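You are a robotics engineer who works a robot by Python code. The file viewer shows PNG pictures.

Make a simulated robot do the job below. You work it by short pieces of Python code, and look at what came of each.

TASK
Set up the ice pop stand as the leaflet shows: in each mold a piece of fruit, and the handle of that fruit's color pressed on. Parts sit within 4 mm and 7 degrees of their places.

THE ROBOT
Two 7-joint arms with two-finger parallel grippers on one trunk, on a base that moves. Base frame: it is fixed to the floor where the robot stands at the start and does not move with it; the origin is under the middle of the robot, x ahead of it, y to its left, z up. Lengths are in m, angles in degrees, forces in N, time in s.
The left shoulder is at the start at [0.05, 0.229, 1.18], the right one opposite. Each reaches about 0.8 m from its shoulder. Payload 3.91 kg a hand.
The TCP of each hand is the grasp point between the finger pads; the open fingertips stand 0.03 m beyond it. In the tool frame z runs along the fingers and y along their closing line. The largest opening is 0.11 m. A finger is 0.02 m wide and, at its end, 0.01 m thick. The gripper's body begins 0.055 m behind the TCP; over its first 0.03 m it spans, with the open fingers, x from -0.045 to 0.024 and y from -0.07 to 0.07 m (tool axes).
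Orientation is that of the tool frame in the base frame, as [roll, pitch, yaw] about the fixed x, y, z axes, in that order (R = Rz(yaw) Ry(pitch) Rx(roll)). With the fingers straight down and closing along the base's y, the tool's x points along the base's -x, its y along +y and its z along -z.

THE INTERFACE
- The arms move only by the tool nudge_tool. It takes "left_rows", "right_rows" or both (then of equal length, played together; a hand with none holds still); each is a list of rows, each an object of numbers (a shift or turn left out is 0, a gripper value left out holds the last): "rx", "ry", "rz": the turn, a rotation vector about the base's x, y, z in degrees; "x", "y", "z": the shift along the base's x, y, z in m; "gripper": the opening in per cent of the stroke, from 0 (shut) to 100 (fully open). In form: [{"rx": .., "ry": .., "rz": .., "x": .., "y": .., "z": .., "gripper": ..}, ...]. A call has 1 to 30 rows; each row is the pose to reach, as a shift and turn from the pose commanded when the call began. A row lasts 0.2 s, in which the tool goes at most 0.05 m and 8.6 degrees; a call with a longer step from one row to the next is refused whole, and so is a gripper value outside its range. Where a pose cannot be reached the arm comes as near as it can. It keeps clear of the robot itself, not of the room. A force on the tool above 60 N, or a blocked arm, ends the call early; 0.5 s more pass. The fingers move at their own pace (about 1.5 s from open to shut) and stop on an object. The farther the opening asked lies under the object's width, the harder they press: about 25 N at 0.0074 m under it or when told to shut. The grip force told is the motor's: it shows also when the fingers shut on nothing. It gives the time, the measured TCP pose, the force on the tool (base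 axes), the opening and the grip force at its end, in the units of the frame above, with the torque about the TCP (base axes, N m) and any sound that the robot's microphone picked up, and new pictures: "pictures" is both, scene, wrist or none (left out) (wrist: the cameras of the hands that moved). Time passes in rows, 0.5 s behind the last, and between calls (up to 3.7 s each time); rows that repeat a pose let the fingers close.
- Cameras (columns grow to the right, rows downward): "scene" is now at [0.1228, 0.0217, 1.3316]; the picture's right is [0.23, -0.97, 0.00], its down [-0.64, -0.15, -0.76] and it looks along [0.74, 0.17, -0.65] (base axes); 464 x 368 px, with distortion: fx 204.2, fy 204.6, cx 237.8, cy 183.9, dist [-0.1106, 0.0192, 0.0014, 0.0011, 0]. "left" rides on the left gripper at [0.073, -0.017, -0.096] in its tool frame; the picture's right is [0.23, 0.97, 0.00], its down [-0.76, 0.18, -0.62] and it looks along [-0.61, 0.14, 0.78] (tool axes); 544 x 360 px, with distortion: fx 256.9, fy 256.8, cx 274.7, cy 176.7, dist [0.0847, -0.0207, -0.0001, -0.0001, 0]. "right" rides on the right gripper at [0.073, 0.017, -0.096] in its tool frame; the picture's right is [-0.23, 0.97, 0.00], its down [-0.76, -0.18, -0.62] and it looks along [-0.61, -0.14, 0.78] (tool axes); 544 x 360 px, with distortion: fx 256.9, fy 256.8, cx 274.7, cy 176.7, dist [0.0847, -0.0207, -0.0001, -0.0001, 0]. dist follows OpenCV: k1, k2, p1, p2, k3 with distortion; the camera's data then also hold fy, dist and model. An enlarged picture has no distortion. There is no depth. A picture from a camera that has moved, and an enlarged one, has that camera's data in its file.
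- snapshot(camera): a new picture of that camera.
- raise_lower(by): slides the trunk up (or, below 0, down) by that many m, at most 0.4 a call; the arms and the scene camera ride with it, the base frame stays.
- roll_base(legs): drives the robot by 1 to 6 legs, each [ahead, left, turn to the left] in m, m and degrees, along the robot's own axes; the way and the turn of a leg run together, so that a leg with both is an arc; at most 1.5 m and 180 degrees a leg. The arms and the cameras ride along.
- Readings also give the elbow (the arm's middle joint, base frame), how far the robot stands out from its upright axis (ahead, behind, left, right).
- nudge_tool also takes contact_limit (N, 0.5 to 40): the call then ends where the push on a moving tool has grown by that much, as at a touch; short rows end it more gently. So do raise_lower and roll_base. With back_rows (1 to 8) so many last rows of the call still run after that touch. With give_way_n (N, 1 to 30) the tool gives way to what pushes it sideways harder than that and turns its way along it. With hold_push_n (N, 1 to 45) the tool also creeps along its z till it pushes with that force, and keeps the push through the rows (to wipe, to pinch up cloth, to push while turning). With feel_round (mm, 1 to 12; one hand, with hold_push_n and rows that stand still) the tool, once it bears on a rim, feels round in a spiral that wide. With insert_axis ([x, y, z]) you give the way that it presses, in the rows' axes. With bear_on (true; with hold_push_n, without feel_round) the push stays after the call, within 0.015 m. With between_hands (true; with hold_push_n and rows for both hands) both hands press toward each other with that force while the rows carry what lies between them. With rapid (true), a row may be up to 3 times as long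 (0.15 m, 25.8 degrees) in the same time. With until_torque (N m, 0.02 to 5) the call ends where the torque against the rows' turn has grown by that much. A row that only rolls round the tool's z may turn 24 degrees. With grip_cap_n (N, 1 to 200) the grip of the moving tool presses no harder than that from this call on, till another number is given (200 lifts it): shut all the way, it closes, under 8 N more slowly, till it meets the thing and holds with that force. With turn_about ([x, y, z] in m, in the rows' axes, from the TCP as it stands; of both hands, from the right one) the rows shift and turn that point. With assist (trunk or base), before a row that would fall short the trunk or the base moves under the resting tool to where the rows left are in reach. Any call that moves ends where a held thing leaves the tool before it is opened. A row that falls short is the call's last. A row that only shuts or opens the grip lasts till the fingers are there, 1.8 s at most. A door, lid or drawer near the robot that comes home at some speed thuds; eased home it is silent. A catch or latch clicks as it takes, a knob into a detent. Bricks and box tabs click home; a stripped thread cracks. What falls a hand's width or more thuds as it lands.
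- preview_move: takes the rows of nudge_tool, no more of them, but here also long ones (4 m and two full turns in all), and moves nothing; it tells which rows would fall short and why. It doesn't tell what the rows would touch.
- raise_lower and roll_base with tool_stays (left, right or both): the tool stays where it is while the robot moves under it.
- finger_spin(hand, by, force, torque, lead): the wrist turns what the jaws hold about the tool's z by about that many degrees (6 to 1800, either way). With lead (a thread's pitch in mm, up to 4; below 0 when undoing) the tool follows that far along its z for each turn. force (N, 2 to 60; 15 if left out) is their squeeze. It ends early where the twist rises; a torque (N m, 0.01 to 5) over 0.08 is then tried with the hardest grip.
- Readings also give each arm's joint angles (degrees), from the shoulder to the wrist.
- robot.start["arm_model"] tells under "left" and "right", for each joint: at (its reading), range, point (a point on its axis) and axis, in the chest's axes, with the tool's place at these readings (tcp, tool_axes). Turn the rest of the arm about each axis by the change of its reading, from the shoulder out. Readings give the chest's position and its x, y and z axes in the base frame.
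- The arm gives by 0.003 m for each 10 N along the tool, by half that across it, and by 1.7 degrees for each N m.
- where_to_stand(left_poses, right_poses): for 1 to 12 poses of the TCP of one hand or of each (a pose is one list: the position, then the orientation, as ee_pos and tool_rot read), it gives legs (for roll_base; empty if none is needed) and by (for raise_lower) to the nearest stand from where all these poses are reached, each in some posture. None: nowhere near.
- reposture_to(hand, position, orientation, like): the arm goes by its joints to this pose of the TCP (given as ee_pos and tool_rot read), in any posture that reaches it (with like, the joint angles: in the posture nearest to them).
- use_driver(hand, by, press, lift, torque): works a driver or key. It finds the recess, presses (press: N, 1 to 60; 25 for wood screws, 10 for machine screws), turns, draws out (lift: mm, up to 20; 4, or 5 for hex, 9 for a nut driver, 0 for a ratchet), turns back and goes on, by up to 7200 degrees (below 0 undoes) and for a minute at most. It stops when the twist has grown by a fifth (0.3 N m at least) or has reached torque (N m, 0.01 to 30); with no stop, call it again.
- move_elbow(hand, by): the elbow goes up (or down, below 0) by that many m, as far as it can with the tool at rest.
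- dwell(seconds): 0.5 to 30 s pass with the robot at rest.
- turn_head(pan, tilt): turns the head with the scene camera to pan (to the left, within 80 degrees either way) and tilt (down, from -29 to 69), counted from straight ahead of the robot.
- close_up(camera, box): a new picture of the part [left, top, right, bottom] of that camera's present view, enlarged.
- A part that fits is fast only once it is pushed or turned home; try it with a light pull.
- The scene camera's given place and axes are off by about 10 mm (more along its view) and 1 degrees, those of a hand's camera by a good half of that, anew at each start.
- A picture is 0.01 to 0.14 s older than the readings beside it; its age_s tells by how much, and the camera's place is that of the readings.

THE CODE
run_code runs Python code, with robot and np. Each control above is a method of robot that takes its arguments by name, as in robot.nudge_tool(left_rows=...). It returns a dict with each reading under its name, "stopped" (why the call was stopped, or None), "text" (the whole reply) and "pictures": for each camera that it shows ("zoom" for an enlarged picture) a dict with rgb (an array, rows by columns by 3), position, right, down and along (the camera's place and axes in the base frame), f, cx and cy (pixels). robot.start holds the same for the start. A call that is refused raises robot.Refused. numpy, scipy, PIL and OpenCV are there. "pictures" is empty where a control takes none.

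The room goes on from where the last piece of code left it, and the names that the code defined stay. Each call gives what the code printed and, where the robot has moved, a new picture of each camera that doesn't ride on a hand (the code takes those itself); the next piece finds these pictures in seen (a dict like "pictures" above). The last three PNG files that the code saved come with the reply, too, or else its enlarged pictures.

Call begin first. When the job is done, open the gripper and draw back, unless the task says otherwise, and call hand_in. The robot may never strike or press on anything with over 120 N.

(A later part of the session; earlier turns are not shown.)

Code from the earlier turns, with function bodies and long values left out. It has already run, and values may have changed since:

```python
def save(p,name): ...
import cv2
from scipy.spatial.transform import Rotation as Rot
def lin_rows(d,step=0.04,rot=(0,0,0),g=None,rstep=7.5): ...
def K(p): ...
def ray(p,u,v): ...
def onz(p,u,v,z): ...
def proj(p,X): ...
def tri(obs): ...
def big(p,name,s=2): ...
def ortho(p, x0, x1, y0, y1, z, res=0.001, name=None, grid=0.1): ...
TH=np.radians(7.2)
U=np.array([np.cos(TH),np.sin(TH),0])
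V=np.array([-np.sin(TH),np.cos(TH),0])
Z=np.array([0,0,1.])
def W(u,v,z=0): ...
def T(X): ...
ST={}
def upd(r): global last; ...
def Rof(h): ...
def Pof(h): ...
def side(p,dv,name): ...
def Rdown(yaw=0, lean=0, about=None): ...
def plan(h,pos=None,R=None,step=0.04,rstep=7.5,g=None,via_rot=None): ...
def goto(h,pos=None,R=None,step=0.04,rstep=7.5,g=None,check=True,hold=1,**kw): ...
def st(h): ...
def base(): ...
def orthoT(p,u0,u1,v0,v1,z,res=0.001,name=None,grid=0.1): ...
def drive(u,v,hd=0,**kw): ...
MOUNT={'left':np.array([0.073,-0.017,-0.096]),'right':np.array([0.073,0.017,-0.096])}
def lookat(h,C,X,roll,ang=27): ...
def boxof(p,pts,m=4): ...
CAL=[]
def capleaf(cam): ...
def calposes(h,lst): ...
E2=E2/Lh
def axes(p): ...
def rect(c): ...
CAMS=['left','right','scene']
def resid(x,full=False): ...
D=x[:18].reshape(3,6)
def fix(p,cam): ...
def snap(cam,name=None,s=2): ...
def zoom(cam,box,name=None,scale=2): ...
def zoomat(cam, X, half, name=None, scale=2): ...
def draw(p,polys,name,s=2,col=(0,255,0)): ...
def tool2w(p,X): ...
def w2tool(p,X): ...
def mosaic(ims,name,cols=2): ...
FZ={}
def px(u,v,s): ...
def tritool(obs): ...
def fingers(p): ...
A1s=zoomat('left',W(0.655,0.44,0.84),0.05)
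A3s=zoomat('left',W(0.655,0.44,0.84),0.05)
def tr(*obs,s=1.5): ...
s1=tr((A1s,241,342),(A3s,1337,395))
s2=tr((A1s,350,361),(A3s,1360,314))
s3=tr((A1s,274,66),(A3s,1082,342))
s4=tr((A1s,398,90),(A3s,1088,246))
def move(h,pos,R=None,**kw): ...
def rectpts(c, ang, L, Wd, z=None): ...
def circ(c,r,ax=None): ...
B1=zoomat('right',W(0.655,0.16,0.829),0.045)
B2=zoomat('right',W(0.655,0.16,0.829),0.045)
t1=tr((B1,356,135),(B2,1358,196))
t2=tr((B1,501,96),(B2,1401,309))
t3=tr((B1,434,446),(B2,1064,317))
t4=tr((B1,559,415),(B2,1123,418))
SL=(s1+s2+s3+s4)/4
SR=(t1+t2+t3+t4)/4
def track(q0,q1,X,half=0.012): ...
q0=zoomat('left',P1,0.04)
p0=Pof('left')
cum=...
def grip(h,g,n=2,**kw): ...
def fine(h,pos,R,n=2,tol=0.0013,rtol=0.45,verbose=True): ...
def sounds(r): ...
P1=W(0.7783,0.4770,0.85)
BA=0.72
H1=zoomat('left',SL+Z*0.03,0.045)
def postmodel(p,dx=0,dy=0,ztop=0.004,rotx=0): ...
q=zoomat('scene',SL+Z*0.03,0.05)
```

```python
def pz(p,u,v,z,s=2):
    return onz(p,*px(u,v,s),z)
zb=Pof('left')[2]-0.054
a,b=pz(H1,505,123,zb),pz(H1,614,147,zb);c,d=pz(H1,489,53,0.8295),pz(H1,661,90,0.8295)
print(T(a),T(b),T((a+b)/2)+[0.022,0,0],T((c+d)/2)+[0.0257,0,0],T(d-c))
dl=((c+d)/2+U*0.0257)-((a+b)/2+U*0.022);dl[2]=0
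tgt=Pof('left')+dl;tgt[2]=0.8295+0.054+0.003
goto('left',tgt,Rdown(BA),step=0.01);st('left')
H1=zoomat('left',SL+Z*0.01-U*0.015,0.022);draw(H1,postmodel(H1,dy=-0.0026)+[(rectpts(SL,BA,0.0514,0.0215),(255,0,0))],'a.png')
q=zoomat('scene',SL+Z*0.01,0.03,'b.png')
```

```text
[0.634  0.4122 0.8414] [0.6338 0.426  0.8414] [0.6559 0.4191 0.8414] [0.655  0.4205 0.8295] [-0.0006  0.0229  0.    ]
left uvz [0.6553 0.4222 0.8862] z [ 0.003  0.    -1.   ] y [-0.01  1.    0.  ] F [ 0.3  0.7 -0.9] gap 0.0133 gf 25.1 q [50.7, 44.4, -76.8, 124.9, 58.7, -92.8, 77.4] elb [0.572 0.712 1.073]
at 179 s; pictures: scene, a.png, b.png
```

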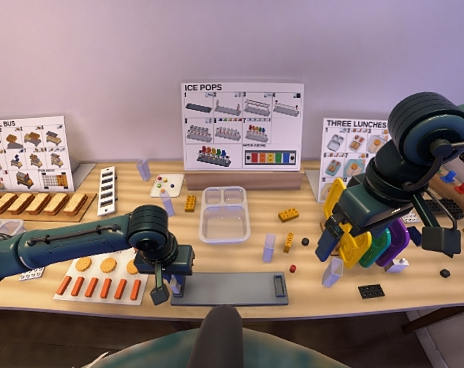

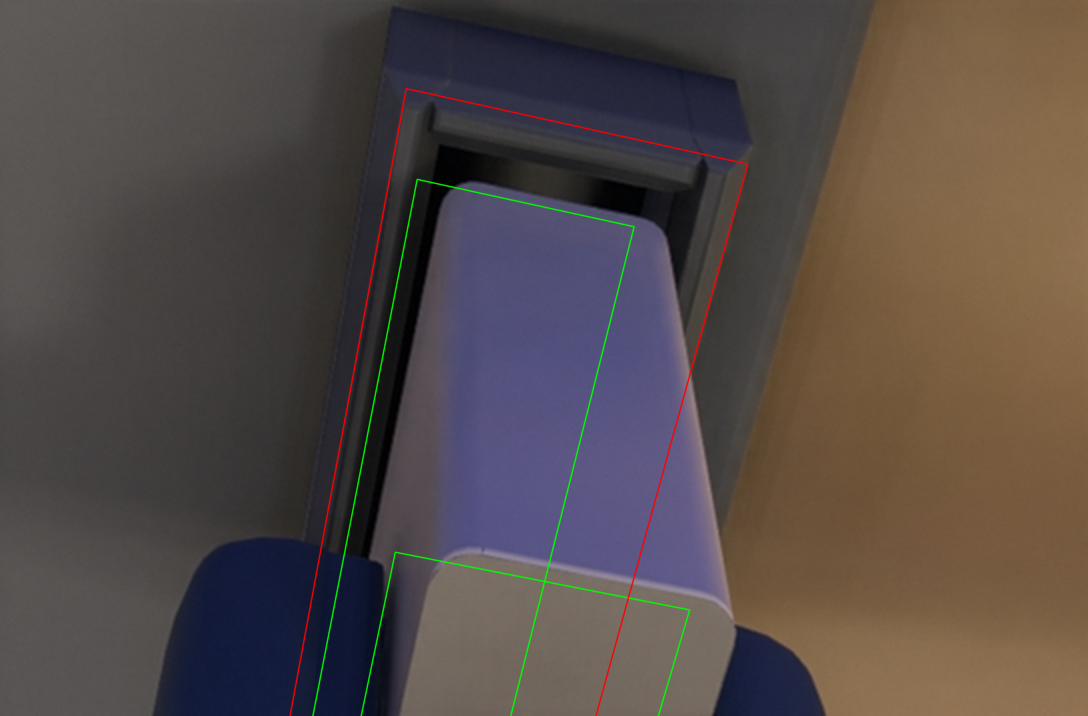

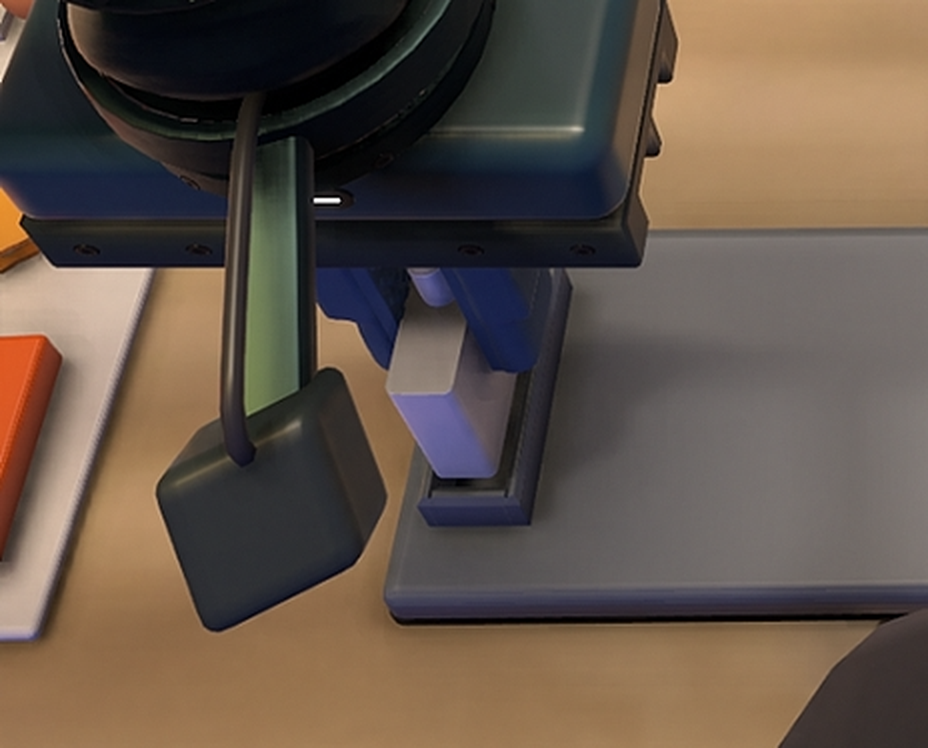

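```python
for h in('left','right'):
    ts=[];Rs=[]
    for c in CAL:
        if c['cam']==h:
            ts.append(c['R'].inv().apply(c['p']['position']-c['tcp'])*1000);Rs.append(c['R'].inv()*Rot.from_matrix(axes(c['p'])))
    Rm=Rot.concatenate(Rs).mean();print(h,np.array(ts).round(1).T,np.median(ts,0),np.array([(r*Rm.inv()).magnitude()*57.3 for r in Rs]).round(2))
for k in range(3):
    q=robot.snapshot(camera='left')['pictures']['left'];print(T(q['position']),Rof('left').inv().apply(q['position']-Pof('left'))*1000)
r=upd(robot.dwell(seconds=0.5));st('left')
q=robot.snapshot(camera='left')['pictures']['left'];print(T(q['position']),Rof('left').inv().apply(q['position']-Pof('left'))*1000)
```

```text
left [[ 73.   71.1  71.9  71.2  73.5  72.7  71.3  71.1  72.1  71.4  71.   72.6  73.1]
 [-16.5 -16.8 -16.6 -15.8 -18.5 -18.4 -18.6 -18.4 -16.4 -14.4 -16.7 -16.2 -17.7]
 [-96.6 -96.5 -95.2 -96.6 -96.3 -95.8 -97.3 -95.9 -96.4 -96.9 -95.3 -97.2 -97.3]] [ 71.9461 -16.7047 -96.5241] [0.05 0.17 0.11 0.19 0.11 0.16 0.19 0.01 0.1  0.2  0.1  0.08 0.06]
right [[ 73.1  74.3  72.9  73.3  74.   74.1  71.8  72.3  72.3  74.5  73.5  72.1]
 [ 15.7  16.4  15.8  16.3  18.8  16.9  16.7  19.1  15.4  17.6  17.5  17.6]
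 [-96.2 -96.4 -96.9 -95.  -95.2 -94.9 -96.3 -95.  -95.7 -97.9 -96.8 -96. ]] [ 73.1963  16.7817 -96.0806] [0.13 0.11 0.08 0.18 0.09 0.07 0.08 0.05 0.14 0.23 0.22 0.18]
[0.5815 0.4049 0.984 ] [ 73.5842 -16.5199 -98.0575]
[0.5815 0.4049 0.984 ] [ 73.5842 -16.5199 -98.0575]
[0.5815 0.4049 0.984 ] [ 73.5842 -16.5199 -98.0575]
left uvz [0.6551 0.4222 0.8862] z [ 0.004 -0.002 -1.   ] y [-0.012  1.    -0.002] F [-0.3 -0.9 -0.2] gap 0.0133 gf 24.8 q [50.7, 44.4, -76.7, 125.0, 58.6, -92.9, 77.5] elb [0.569 0.712 1.073]
[0.5814 0.4048 0.9839] [ 73.5279 -16.6746 -97.9283]
at 179 s; pictures: scene
```

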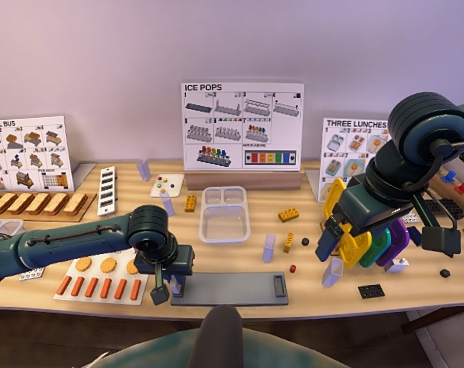

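```python
RM={}
for h in('left','right'):
    RM[h]=Rot.concatenate([c['R'].inv()*Rot.from_matrix(axes(c['p'])) for c in CAL if c['cam']==h]).mean()
DC={c:D[i].copy() for i,c in enumerate(CAMS)}
def fix(p,cam):
    if 'raw' in p: p=dict(p,**p['raw'])
    q=dict(p);A=axes(p);d=DC[cam];B=A@Rot.from_rotvec(d[:3]).as_matrix()
    q['position']=np.array(p['position'])+A@d[3:];q['right'],q['down'],q['along']=B.T;q['cam']=cam;q['raw']={k:p[k] for k in('position','right','down','along')}
    if cam!='scene':
        q['R']=Rot.from_matrix(A)*RM[cam].inv();q['tcp']=np.array(p['position'])-q['R'].apply(MOUNT[cam])
        if 'gap' not in q: q['gap']=ST[cam+'_finger_gap']
    return q
OFF={}
for h,pts in(('left',[[(421,126),(482,143)],[(432,356),(374,350)]]),('right',[[(358,139),(395,135)],[(464,338),(393,340)]])):
    f0,f1=fix(FZ[h][0],h),fix(FZ[h][1],h);o=[]
    for a,b in pts:
        o.append(tritool([(f0,px(*a,1.5),-0.055),(f1,px(*b,1.5),0.055)])[0])
    OFF[h]=np.mean(o,0);print(h,o)
```

```text
left [array([10.9319, -0.2212, 27.0176]), array([-8.1182, -0.1415, 26.9299])]
right [array([10.2668,  0.2785, 26.9573]), array([-8.3458,  0.2909, 26.7408])]
at 179 s; pictures: none, as the robot has not moved
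```

```python
TIP=0.027
def down(h,d,limit=6,step=0.002,axis=None,show=True):
    ax=-Z if axis is None else np.array(axis)
    rows=lin_rows(ax*d,max(step,d/29.5));r=upd(robot.nudge_tool(**{h+'_rows':rows},contact_limit=limit))
    if show: print('down:',r['stopped'],T(Pof(h)),'F',T(ST[h+'_ft_force']).round(1),'M',T(ST[h+'_ft_torque']).round(2),sounds(r))
    return r
r=down('left',0.02,8);print(r['text'])
H1=zoomat('left',SL+Z*0.01-U*0.015,0.025);draw(H1,[(rectpts(SL,BA,0.0514,0.0215),(255,0,0))],'a.png')
```

```text
down: stopped in row 7 (left hand): the force on the tool changed by as much as was asked; the commanded pose now lies on the row's line, as far along as the tool got [0.6553 0.4215 0.8788] F [-0.9  0.9 -0.8] M [ 0.01 -0.03  0.01] []
clock: 181.1
left_ee_pos: [0.5973, 0.5003, 0.8788]
left_tool_rot: [-180.0, 0.3, -172.1]
left_ft_force: [-1.0, 0.8, -0.8]
left_ft_torque: [0.01, -0.03, 0.01]
left_finger_gap: 0.0133
left_grasp_force: 24.7
left_joint angles: [50.0, 44.1, -77.2, 124.1, 57.5, -92.1, 77.2]
left_elbow: [0.4725, 0.7764, 1.0678]
right_ee_pos: [0.625, 0.1625, 1.0822]
right_tool_rot: [180.0, 0.3, -152.7]
right_ft_force: [-0.1, -0.3, 0.5]
right_ft_torque: [-0.04, -0.01, -0.01]
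right_finger_gap: 0.11
right_grasp_force: 0.1
right_joint angles: [130.4, 54.4, -121.6, 135.8, -72.4, 76.1, -127.7]
right_elbow: [0.5526, -0.1239, 1.3359]
left joints allow a turn about the tool's z of: [260.0, -110.0]
trunk travel left (down, up): [-0.437, 0.066]
robot x, y, heading: [0.2929, 0.3191, 6.9]
stands out: [0.368, 0.295, 0.495, 0.539]
chest position: [0.2935, 0.3192, 1.2167]
chest axes: [[0.9929, 0.1189, 0.0], [-0.1189, 0.9929, -0.0001], [0.0, 0.0001, 1.0]]
head pan, tilt: [-0.1, 42.1]
stopped in row 7 (left hand): the force on the tool changed by as much as was asked; the commanded pose now lies on the row's line, as far along as the tool got
at 181 s; pictures: scene, a.png
```

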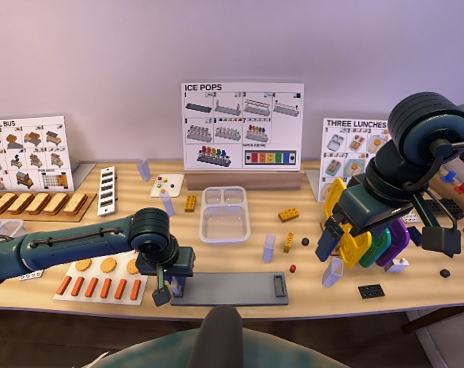

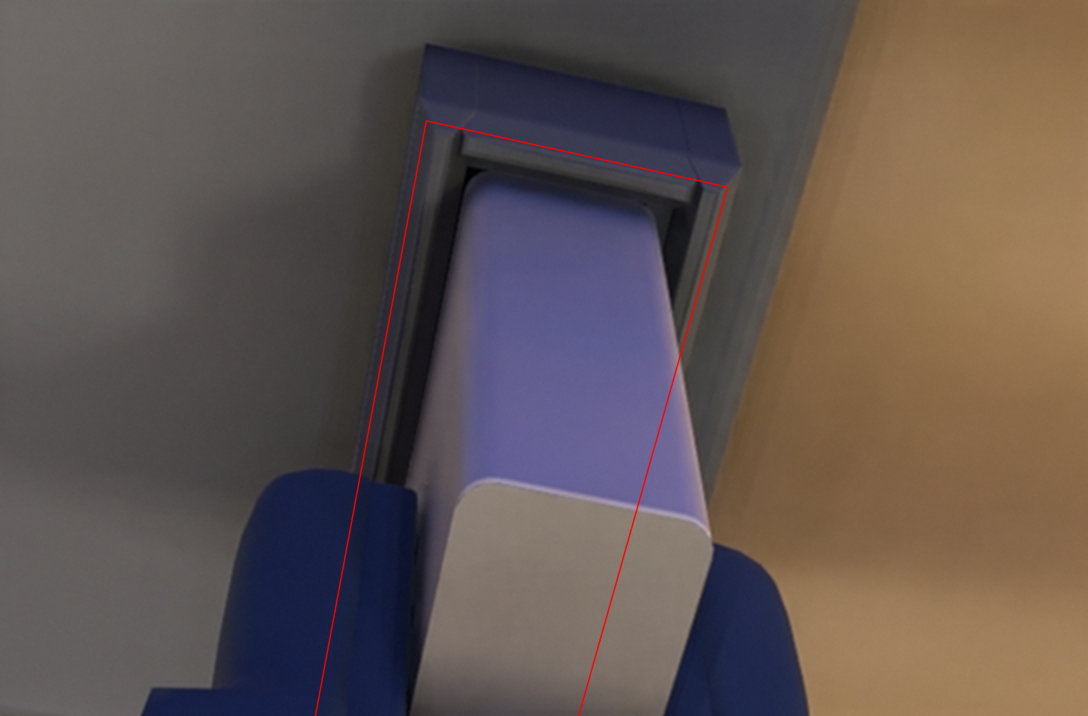

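```python
def push(h,F,n=10,**kw):
    r=upd(robot.nudge_tool(**{h+'_rows':[dict(x=0.0)]*n},hold_push_n=F,**kw))
    print('push:',r['stopped'],T(Pof(h)),'F',T(ST[h+'_ft_force']).round(1),'M',T(ST[h+'_ft_torque']).round(2),'gap',ST[h+'_finger_gap'])
    print('   ',extra(r));return r
STD=('clock','left_','right_','left joints','right joints','trunk travel','robot x','stands out','chest ','head pan')
def extra(r): return [l for l in r['text'].split('\n') if not l.startswith(STD)]
r=push('left',18,12)
H1=zoomat('left',SL+Z*0.01-U*0.015,0.025);draw(H1,[(rectpts(SL,BA,0.0514,0.0215),(255,0,0))],'a.png')
```

```text
push: None [0.6561 0.4226 0.867 ] F [-0.8  5.6 17.1] M [0.15 0.2  0.09] gap 0.0133
    []
at 184 s; pictures: scene, a.png
```

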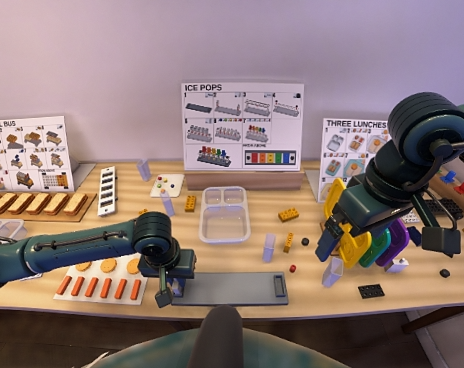

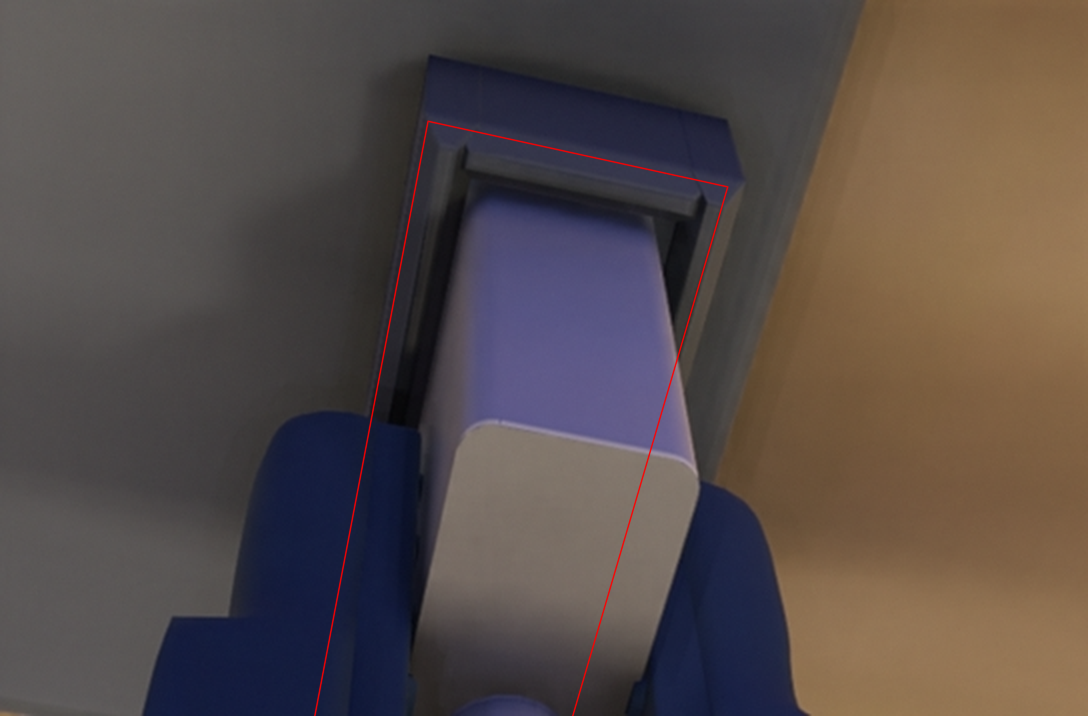

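```python
r=push('left',28,8)
r=upd(robot.dwell(seconds=0.5));st('left')
grip('left',32)
goto('left',Pof('left')+Z*0.06,step=0.02);st('left')
C1=zoomat('left',SL+Z*0.02,0.045)
move('left',W(0.66,0.45,0.95),Rdown(-80))
C2=zoomat('left',SL+Z*0.02,0.045)
mosaic([draw(q,[rectpts(SL,BA,0.044,0.0136,0.863),(rectpts(SL,BA,0.0514,0.0215),(255,0,0)),circ([SL[0],SL[1],0.879],0.004)],None,1.5) for q in(C1,C2)],'a.png')
```

```text
push: None [0.6563 0.4225 0.8668] F [-2.3  6.1 28.9] M [0.15 0.28 0.09] gap 0.0133
    []
left uvz [0.6564 0.4225 0.8668] z [ 0.007  0.004 -1.   ] y [-0.014  1.     0.003] F [-2.1  6.1 28. ] gap 0.0133 gf 25.0 q [48.8, 43.6, -77.8, 122.6, 55.9, -91.0, 76.6] elb [0.564 0.71  1.062]
gap 0.0352 gf 0.0 F [-0.7 -1.1 -0.2]
err [-0.0026 -0.0027 -0.0099]
left uvz [0.6539 0.4199 0.9169] z [ 0.005  0.    -1.   ] y [-0.014  1.    -0.   ] F [ 0.2  0.2 -0.2] gap 0.0352 gf 0.1 q [52.7, 44.0, -73.4, 127.7, 62.5, -97.2, 79.2] elb [0.577 0.711 1.079]
err [ 0.0002  0.0018 -0.0028]
at 192 s; pictures: scene, a.png
```

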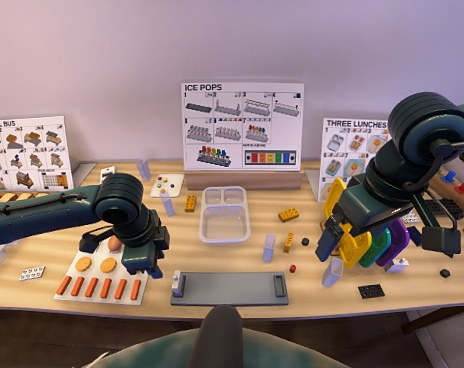

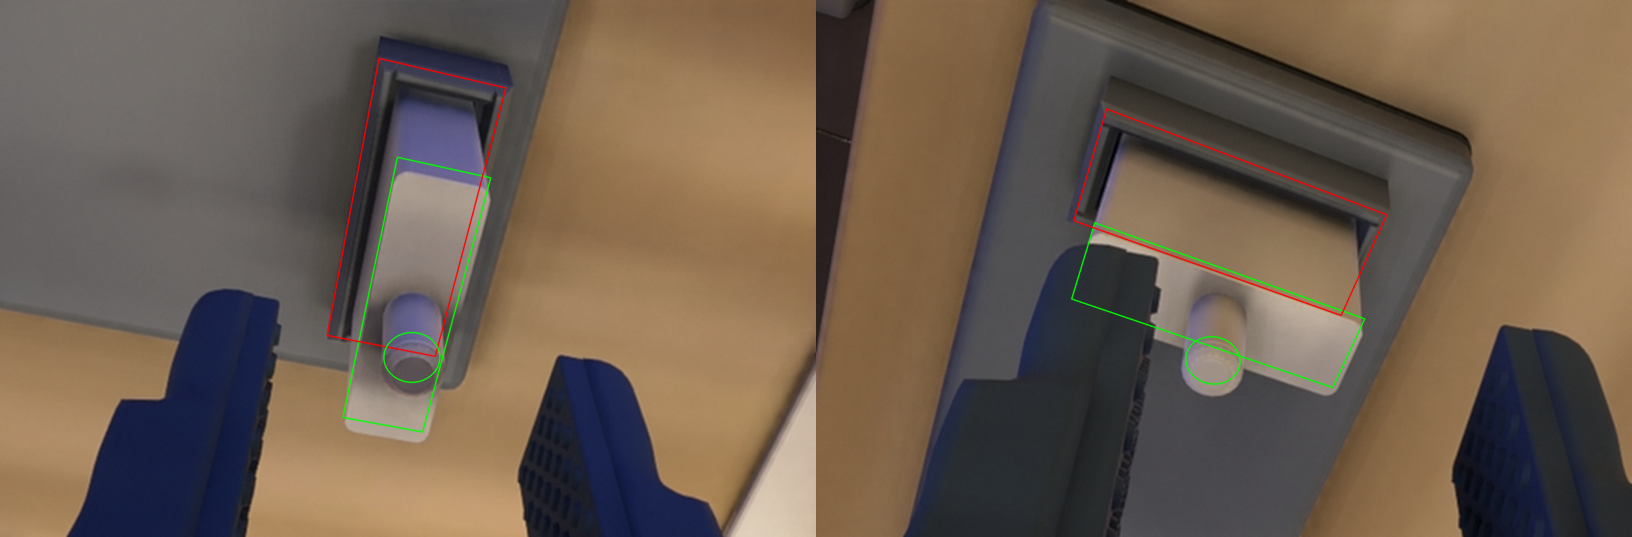

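```python
PINL=tr((C1,412,373),(C2,1211,375));tr((C1,488,187),(C2,1363,321));tr((C1,345,430),(C2,1334,397))
print('socket wall foot');tr((A1s,277,42),(A1s,277,42),) if False else None
tr((C1,508,66),(C2,1111,76))
tr((A1s,399,70),(A3s,1102,213))
tr((B1,356,118),(B2,1348,162))
print('floor');tr((B1,445,396),(B2,1133,362));tr((A1s,267,305),(A3s,1327,354))
print('base rubber');tr((B1,290,10),(B2,1411,55))
```

```text
[0.6551 0.4221 0.8833] [0.0, 0.0]
[0.6593 0.4287 0.8513] [20.1, 20.1]
[0.6771 0.4161 0.8668] [0.0, 0.0]
socket wall foot
[0.6283 0.4337 0.8176] [0.2, 0.2]
[0.6281 0.4327 0.816 ] [0.3, 0.3]
[0.6322 0.1557 0.818 ] [1.3, 1.3]
floor
[0.6721 0.1614 0.8449] [0.5, 0.5]
[0.6764 0.4152 0.817 ] [0.5, 0.5]
base rubber
[0.6168 0.1485 0.8031] [1.3, 1.3]
at 192 s; pictures: none, as the robot has not moved
```

```python
print(T(H1['tcp']))
for z in(0.863,0.867): print(z,T(pz(H1,590,438,z)),w2tool(H1,pz(H1,590,438,z)))
goto('left',W(0.66,0.52,1.0),Rdown(-40))
q=zoomat('scene',SL+Z*0.02,0.04);draw(q,[rectpts(SL,BA,0.044,0.0136,0.867),(rectpts(SL,BA,0.0514,0.0215),(255,0,0)),(rectpts(SL,BA,0.0514,0.0215,0.817),(255,0,0)),circ([SL[0],SL[1],0.883],0.004)],'a.png')
```

```text
[0.6567 0.4219 0.8691]
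0.863 [0.6337 0.4221 0.863 ] [0.023  0.0005 0.006 ]
0.867 [0.6318 0.4214 0.867 ] [ 0.025  -0.0001  0.002 ]
at 194 s; pictures: scene, a.png
```

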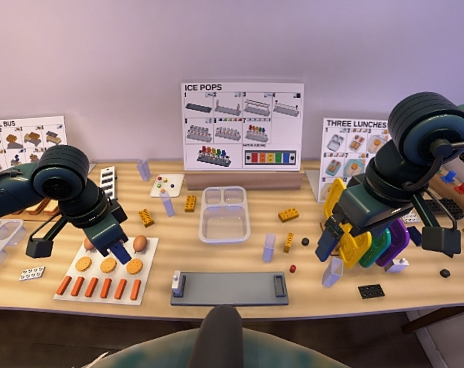

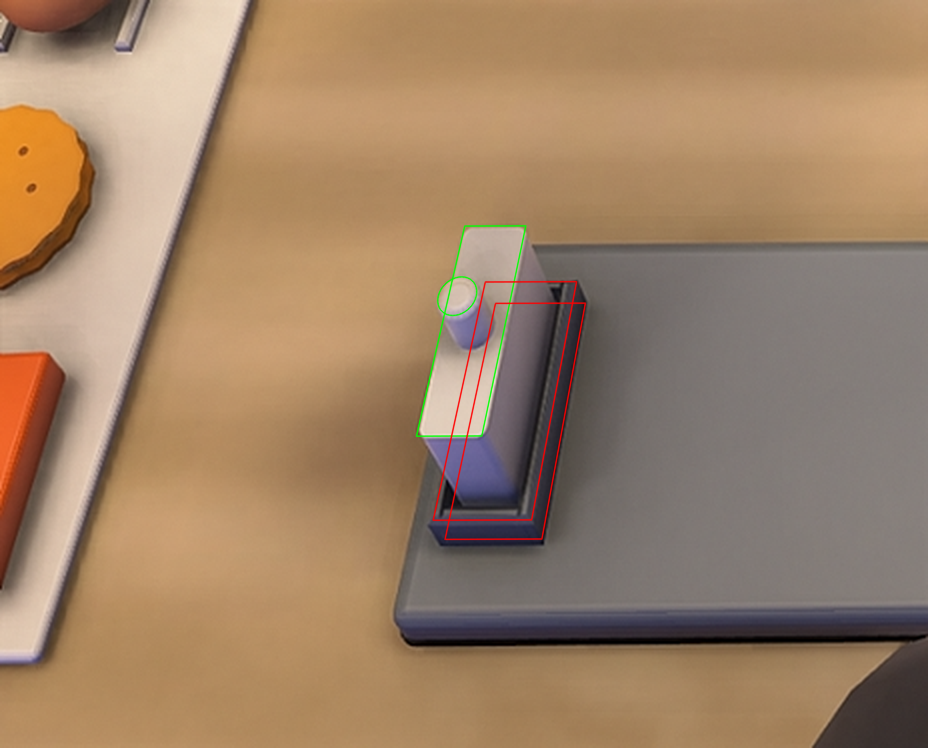

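```python
goto('right',W(0.62,-0.2,1.08),Rdown(0));goto('right',W(0.64,-0.2,0.98),Rdown(0));st('right')
E1a=snap('right');E1=zoomat('right',W(0.70,-0.16,0.87),0.07)
goto('right',W(0.66,-0.24,1.02),Rdown(70));st('right')
E2a=snap('right');E2=zoomat('right',W(0.70,-0.16,0.87),0.07)
mosaic([draw(q,[],None,1.5) for q in(E1,E2)],'a.png');mosaic([draw(q,[],None,1.5) for q in(E1a,E2a)],'b.png')
```

```text
right uvz [ 0.6403 -0.2015  0.9804] z [ 0.    -0.003 -1.   ] y [-0.002  1.    -0.003] F [ 0.5  0.4 -0.6] gap 0.11 gf 0.0 q [117.7, 101.0, -123.0, 114.1, -97.2, 86.9, -165.7] elb [ 0.347 -0.259  1.19 ]
PREVIEW: right hand would fall short: row 2, 3, 4, 5, 6, 7, 8, 9, 10 (row 2: joint 7 at its end (1 is at the shoulder); short by 0.006 m and 7.0 degrees; another posture of the arm reaches the last pose; with assist the robot looks for a place from which the rows are in reach)
Traceback (most recent call last):
  File "code41", line 4, in <module>
    goto('right',W(0.66,-0.24,1.02),Rdown(70));st('right')
    ~~~~^^^^^^^^^^^^^^^^^^^^^^^^^^^^^^^^^^^^^^
  File "code19", line 17, in goto
    if not t.startswith('every row is in reach'): print('PREVIEW:',t); raise Exception('unreachable')
                                                                       ^^^^^^^^^^^^^^^^^^^^^^^^^^^^^^
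Exception: unreachable
at 197 s; pictures: scene, 456_zoom.png
```

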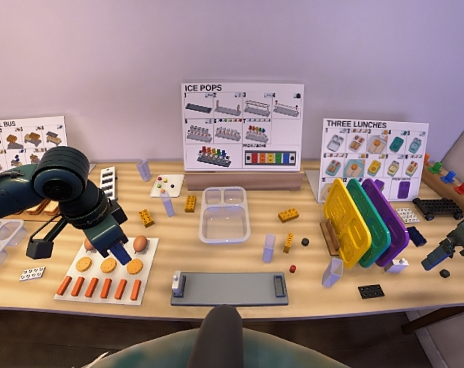

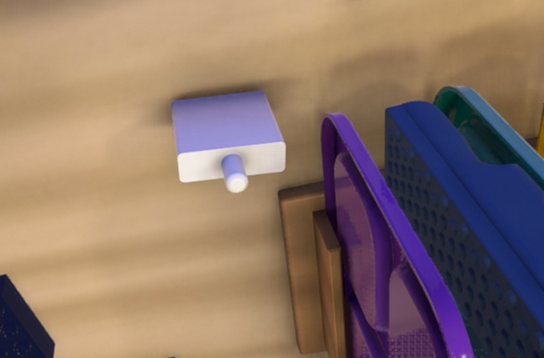

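```python
AM=robot.start['arm_model']
def fk(h,q,chest=None):
    m=AM[h];R=np.eye(3);t=np.zeros(3);pts=[]
    for i in range(7):
        a=np.array(m['axis'][i]);p=np.array(m['point'][i]);pts.append(R@p+t)
        Ri=Rot.from_rotvec(a/np.linalg.norm(a)*np.radians(q[i]-m['at'][i])).as_matrix()
        t=R@(p-Ri@p)+t;R=R@Ri
    tcp=R@np.array(m['tcp'])+t;Rt=R@np.array(m['tool_axes']).T
    c,A=(np.array(ST['chest position']),np.array(ST['chest axes']).T) if chest is None else chest
    return c+A@tcp,A@Rt,np.array([c+A@p for p in pts])
for h in('left','right'):
    p,R,pts=fk(h,ST[h+'_joint angles']);print(T(p),T(Pof(h)),(Rot.from_matrix(R)*Rof(h).inv()).magnitude()*57.3,T(pts[3]))
goto('right',W(0.62,-0.2,1.15),Rdown(0));st('right')
q=list(ST['right_joint angles']);like=[80,95,-70,115,90,-100,10]
P=W(0.62,-0.2,1.2)
r=upd(robot.reposture_to(hand='right',position=P.tolist(),orientation=Rdown(0).as_euler('xyz',degrees=True).tolist(),like=like));print(extra(r));st('right');base()
```

```text
[0.6583 0.5184 0.9999] [0.659  0.5185 1.0001] 0.0405250878107572 [0.5191 0.7826 1.1622]
[ 0.6394 -0.2012  0.9791] [ 0.6403 -0.2015  0.9804] 0.026798545343507237 [ 0.3444 -0.256   1.188 ]
err [-0.002  -0.0019 -0.0031]
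right uvz [ 0.618  -0.2019  1.1469] z [ 0.    -0.002 -1.   ] y [-0.002  1.    -0.002] F [0.1 0.5 0.7] gap 0.11 gf 0.1 q [121.9, 99.1, -95.5, 114.2, -83.6, 115.7, -163.8] elb [ 0.353 -0.26   1.204]
[]
right uvz [ 0.6199 -0.1997  1.2004] z [-0.    -0.002 -1.   ] y [ 0.     1.    -0.002] F [-0.1  0.   0.1] gap 0.11 gf 0.0 q [34.6, 112.9, -17.9, 109.1, 114.3, -100.7, 10.6] elb [ 0.327 -0.236  1.323]
base uv [0.3305 0.2799] hd -0.3 chest z 1.2214 out [0.381, 0.295, 0.567, 0.581]
at 205 s; pictures: scene
```

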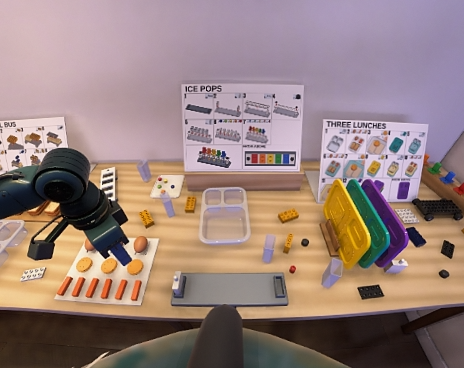

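```python
goto('right',W(0.69,-0.22,1.02),Rdown(80));st('right')
E2a=snap('right');E2=zoomat('right',W(0.70,-0.16,0.87),0.07)
mosaic([draw(q,[],None,1.5) for q in(E1,E2)],'a.png');mosaic([draw(q,[],None,1.5) for q in(E1a,E2a)],'b.png')
```

```text
right uvz [ 0.6888 -0.2199  1.0185] z [-0.005 -0.001 -1.   ] y [-0.985  0.174  0.005] F [ 0.7  0.4 -1. ] gap 0.11 gf 0.1 q [29.6, 92.2, -33.6, 102.8, 91.0, -86.0, -68.8] elb [ 0.392 -0.259  1.23 ]
at 208 s; pictures: scene, a.png, b.png
```

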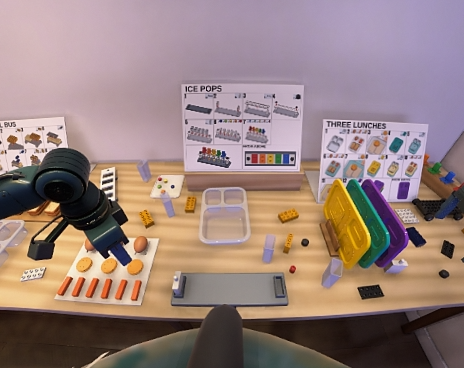

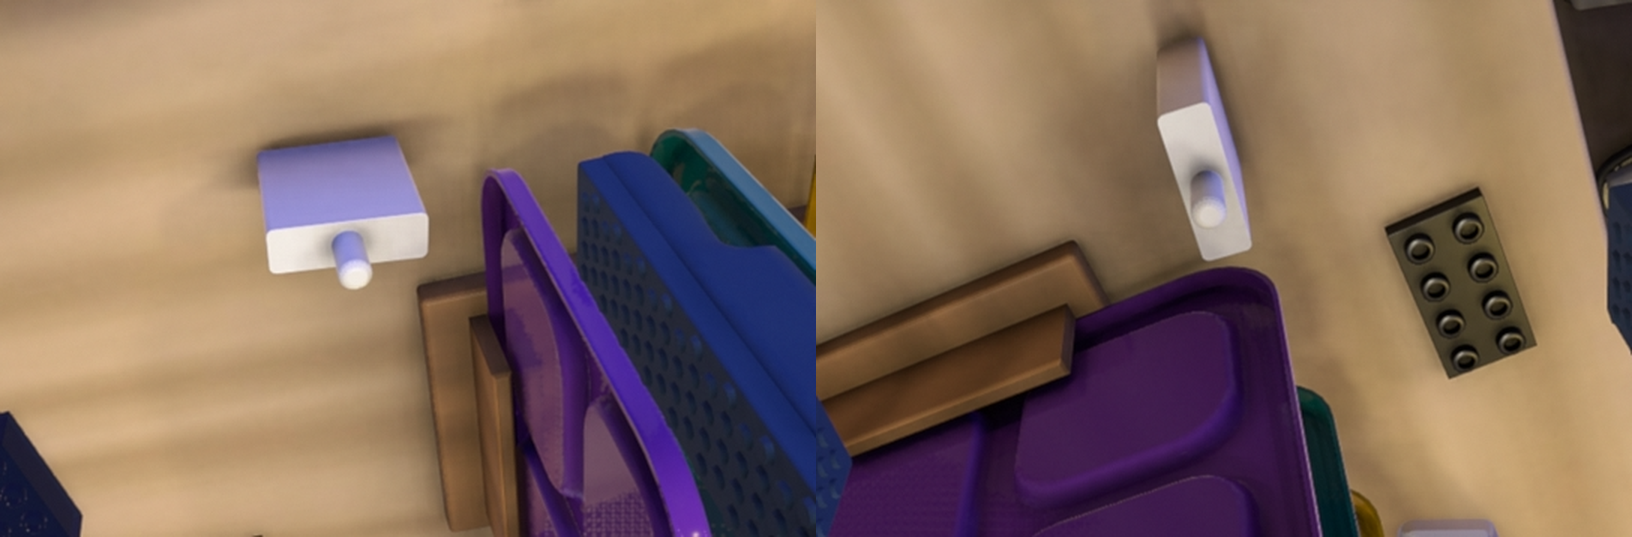

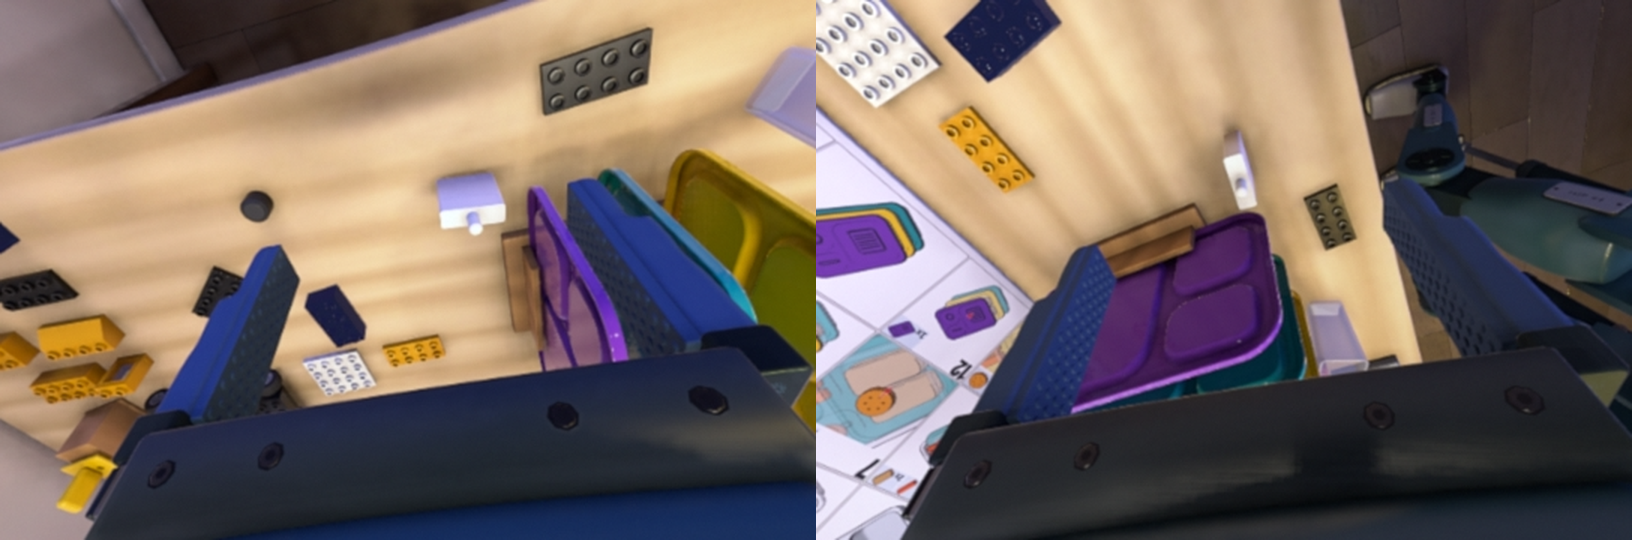

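```python
pin=tr((E1,354,275),(E2,1210,212))
c1=tr((E1,266,230),(E2,1207,101));c2=tr((E1,269,275),(E2,1156,119));c3=tr((E1,428,211),(E2,1253,248));c4=tr((E1,428,256),(E2,1205,262))
d=T(c3-c1+c4-c2);print('ang',np.degrees(np.arctan2(d[1],d[0])),T((c1+c2+c3+c4)/4))
print('lid');tr((E1,500,171),(E2,1262,273));tr((E1a,613,338),(E2a,1268,342));tr((E1,418,286),(E2,1075,240))
print(T(pz(E1a,257,205,0.81,1.5)))
```

```text
[ 0.6982 -0.1764  0.8699] [0.3, 0.3]
[ 0.6899 -0.1967  0.8529] [0.1, 0.1]
[ 0.703  -0.1984  0.8551] [0.0, 0.0]
[ 0.694  -0.1536  0.8536] [0.0, 0.0]
[ 0.7076 -0.155   0.8542] [0.2, 0.2]
ang 84.2271777854716 [ 0.6986 -0.1759  0.854 ]
lid
[ 0.6985 -0.1304  0.8309] [1.5, 1.5]
[ 0.705  -0.1295  0.9661] [1.4, 1.4]
[ 0.751  -0.1527  0.8065] [0.2, 0.2]
[ 0.6767 -0.3368  0.81  ]
at 208 s; pictures: none, as the robot has not moved
```

```python
def Rlean(yaw,lean):
    # lean about the closing axis; positive: fingers swing away from the camera side
    R=Rdown(yaw);y=R.as_matrix()[:,1]
    return Rot.from_rotvec(-y*np.radians(lean))*R
A2=84.2;P2=W(0.6985,-0.176,0.852)
R=Rlean(A2,25);zt=R.as_matrix()[:,2];print(T(zt))
G2=P2-Z*0.011-zt*0.016
grip('right',32)
move('right',G2-zt*0.06,R);st('right')
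q=zoomat('right',P2-Z*0.015,0.045);draw(q,[rectpts(P2,A2,0.044,0.0136),rectpts(P2,A2,0.044,0.0136,0.802),circ(P2+Z*0.016,0.004)]+fingers(q),'a.png');E3=q
snap('right','b.png')
```

```text
[ 0.0427  0.4205 -0.9063]
gap 0.0357 gf 0.1 F [ 0.1  0.1 -0.2]
right uvz [ 0.6957 -0.2086  0.909 ] z [ 0.048  0.417 -0.908] y [-0.994  0.105 -0.005] F [ 0.6  0.2 -0.7] gap 0.0357 gf 0.0 q [21.5, 84.7, -41.8, 84.8, 113.1, -69.7, -95.6] elb [ 0.407 -0.255  1.187]
at 211 s; pictures: scene, a.png, b.png
```

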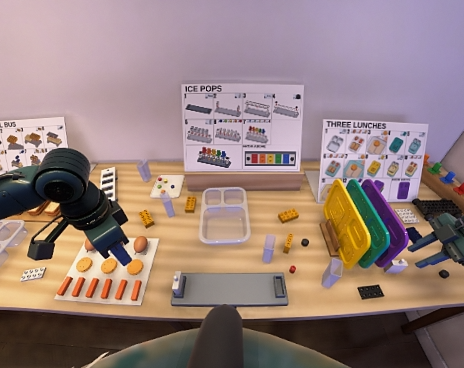

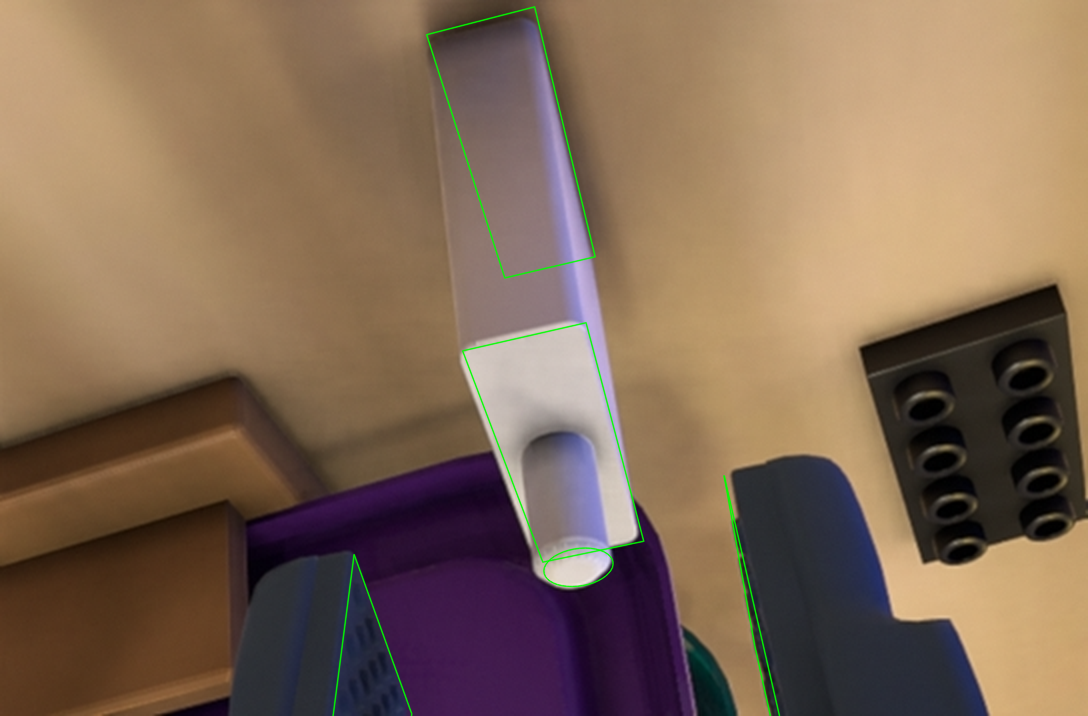

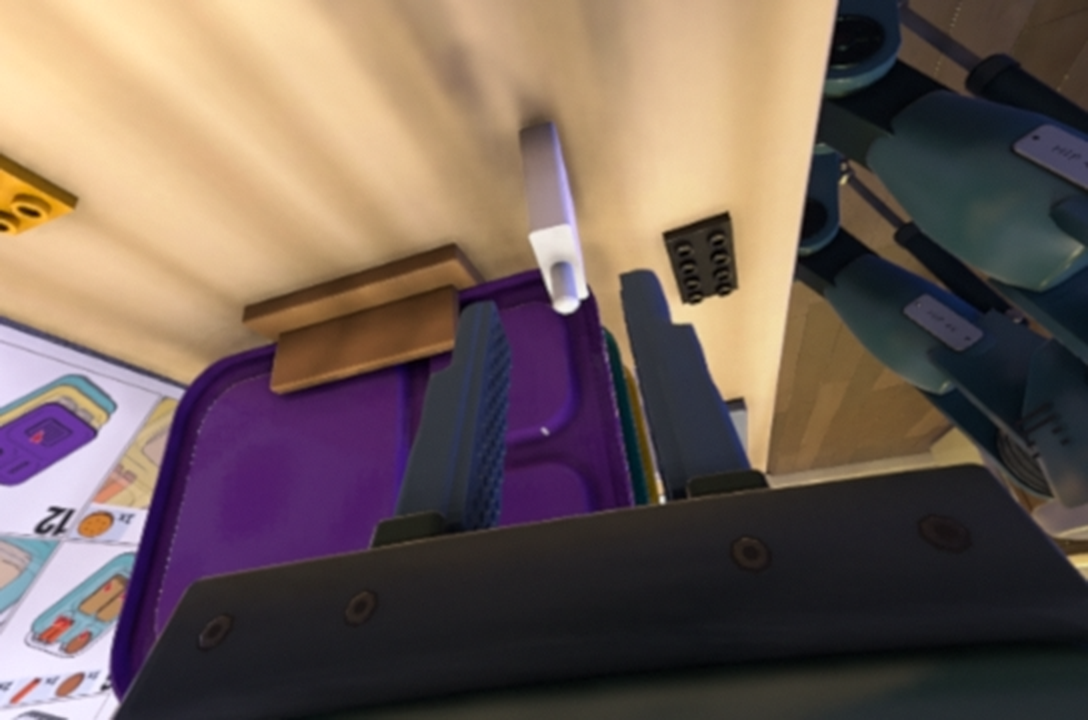

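```python
G2=G2+U*0.0004
r=goto('right',G2,R,step=0.015,contact_limit=4);fine('right',G2,R,n=1);st('right')
q=zoomat('right',P2-Z*0.015,0.045);draw(q,[rectpts(P2,A2,0.044,0.0136),rectpts(P2,A2,0.044,0.0136,0.802),circ(P2+Z*0.016,0.004)]+fingers(q),'a.png');E4=q
if not r['stopped']:
    grip('right',0,3)
    E5=zoomat('right',P2-Z*0.015,0.045)
    goto('right',Pof('right')+Z*0.03-V*0.015,step=0.015);goto('right',Pof('right')+Z*0.05-V*0.03-U*0.02,step=0.025);st('right')
    draw(E5,[rectpts(P2,A2,0.044,0.0136),rectpts(P2,A2,0.044,0.0136,0.802),circ(P2+Z*0.016,0.004)],'b.png')
```

```text
fine [ 1.  -0.5 -0.6] [-0.03 -0.27 -0.03]
right uvz [ 0.6973 -0.1822  0.8561] z [ 0.038  0.421 -0.906] y [-0.995  0.101  0.005] F [-1.1  0.1  0.4] gap 0.0357 gf 0.1 q [19.9, 78.2, -43.6, 83.5, 108.3, -65.5, -94.1] elb [ 0.419 -0.249  1.153]
gap 0.0132 gf 25.0 F [-0.1 -0.2 -0.5]
right uvz [ 0.6769 -0.2277  0.9371] z [ 0.035  0.424 -0.905] y [-0.995  0.095  0.006] F [-0.2  0.2 -0.2] gap 0.0132 gf 25.1 q [19.2, 91.0, -40.9, 85.2, 119.6, -71.3, -100.1] elb [ 0.395 -0.259  1.22 ]
at 218 s; pictures: scene, a.png, b.png
```

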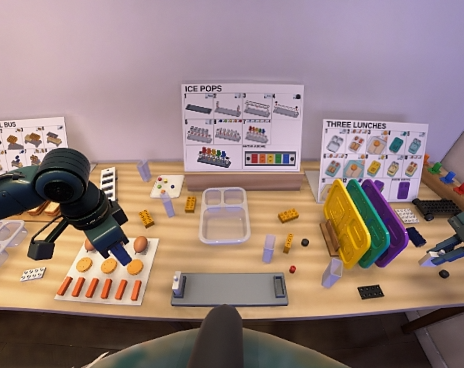

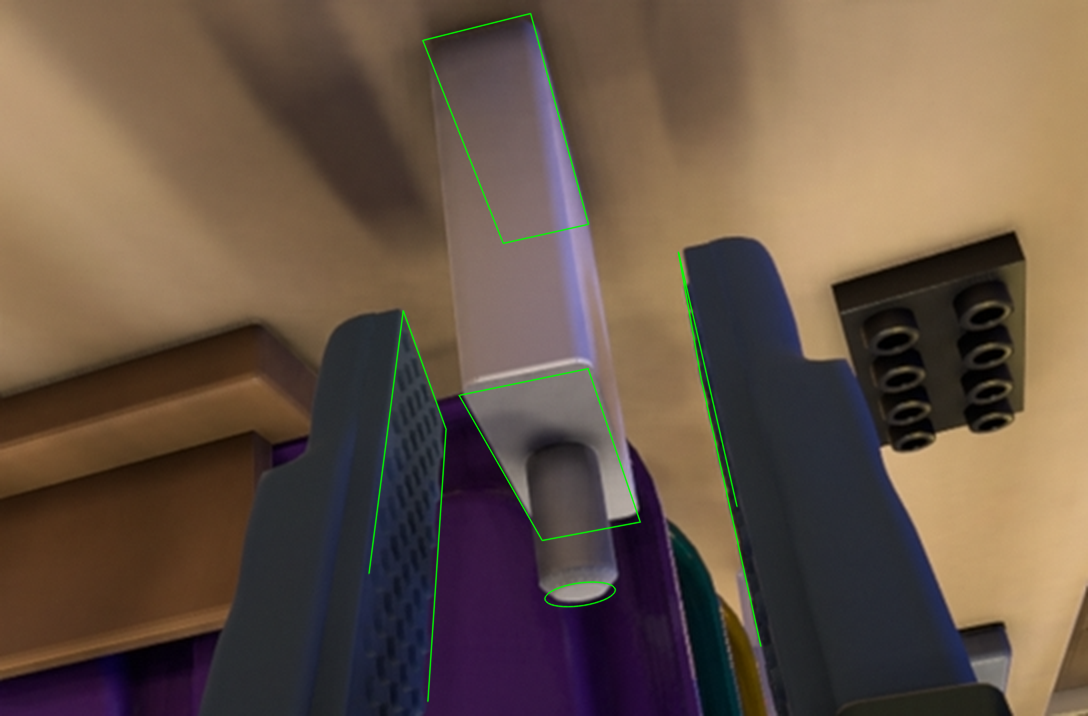

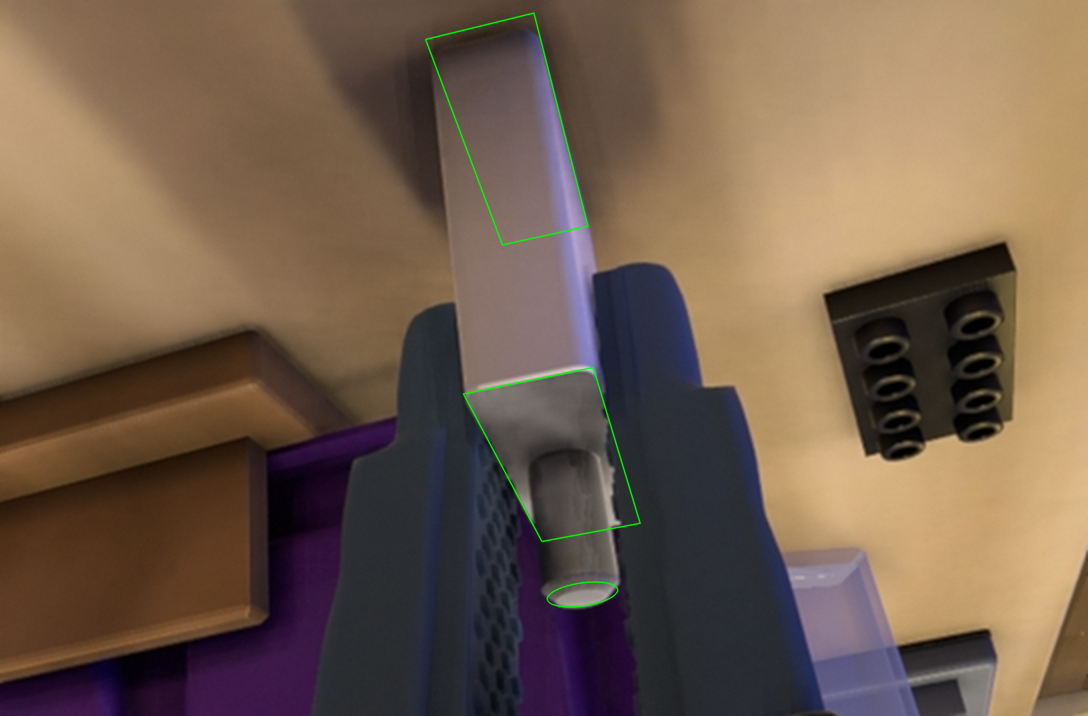

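```python
def Robj(ang): return Rot.from_euler('z',np.degrees(TH)+ang,degrees=True)
def mkhold(p,X,ang): return dict(t=w2tool(p,X),R=p['R'].inv()*Robj(ang))
def toolfor(hold,X,ang):
    R=Robj(ang)*hold['R'].inv();return np.array(X)-R.apply(hold['t']),R
def held(p,hold,pts): return tool2w(p,hold['t']+hold['R'].apply(pts))
def boxpts(L,Wd,z): return np.array([[L/2*i,Wd/2*j,z] for i,j in((1,1),(1,-1),(-1,-1),(-1,1),(1,1))])
HP=mkhold(E5,P2,A2);print(HP['t'])
goto('right',W(0.64,-0.22,1.07));
_,R=toolfor(HP,SR,BA)
goto('right',W(0.63,0.0,1.07),R);goto('right',W(0.645,0.167,1.0),R)
SRt=np.array([SR[0],SR[1],0.829])
P,R=toolfor(HP,SRt+Z*(0.05+0.010),BA);move('right',P,R);st('right')
H2=zoomat('right',SRt+Z*0.02,0.04)
draw(H2,[held(H2,HP,boxpts(.044,.0136,0)),held(H2,HP,boxpts(.044,.0136,-.049)),(rectpts(SRt,BA,0.0514,0.0215),(255,0,0))],'a.png')
q=zoomat('scene',SRt+Z*0.02,0.035,'b.png')
```

```text
[-0.0021  0.0003  0.0057]
err [ 0.0006  0.0013 -0.0034]
PREVIEW: right hand would fall short: row 10, 11, 12 (row 10: joint 4 at its end (1 is at the shoulder); short by 0.018 m and 7.0 degrees; the last pose is in reach with the trunk moved by -0.15 m; with assist the robot looks for a place from which the rows are in reach)
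Traceback (most recent call last):
  File "code47", line 11, in <module>
    goto('right',W(0.63,0.0,1.07),R);goto('right',W(0.645,0.167,1.0),R)
    ~~~~^^^^^^^^^^^^^^^^^^^^^^^^^^^^
  File "code19", line 17, in goto
    if not t.startswith('every row is in reach'): print('PREVIEW:',t); raise Exception('unreachable')
                                                                       ^^^^^^^^^^^^^^^^^^^^^^^^^^^^^^
Exception: unreachable
at 219 s; pictures: scene
```

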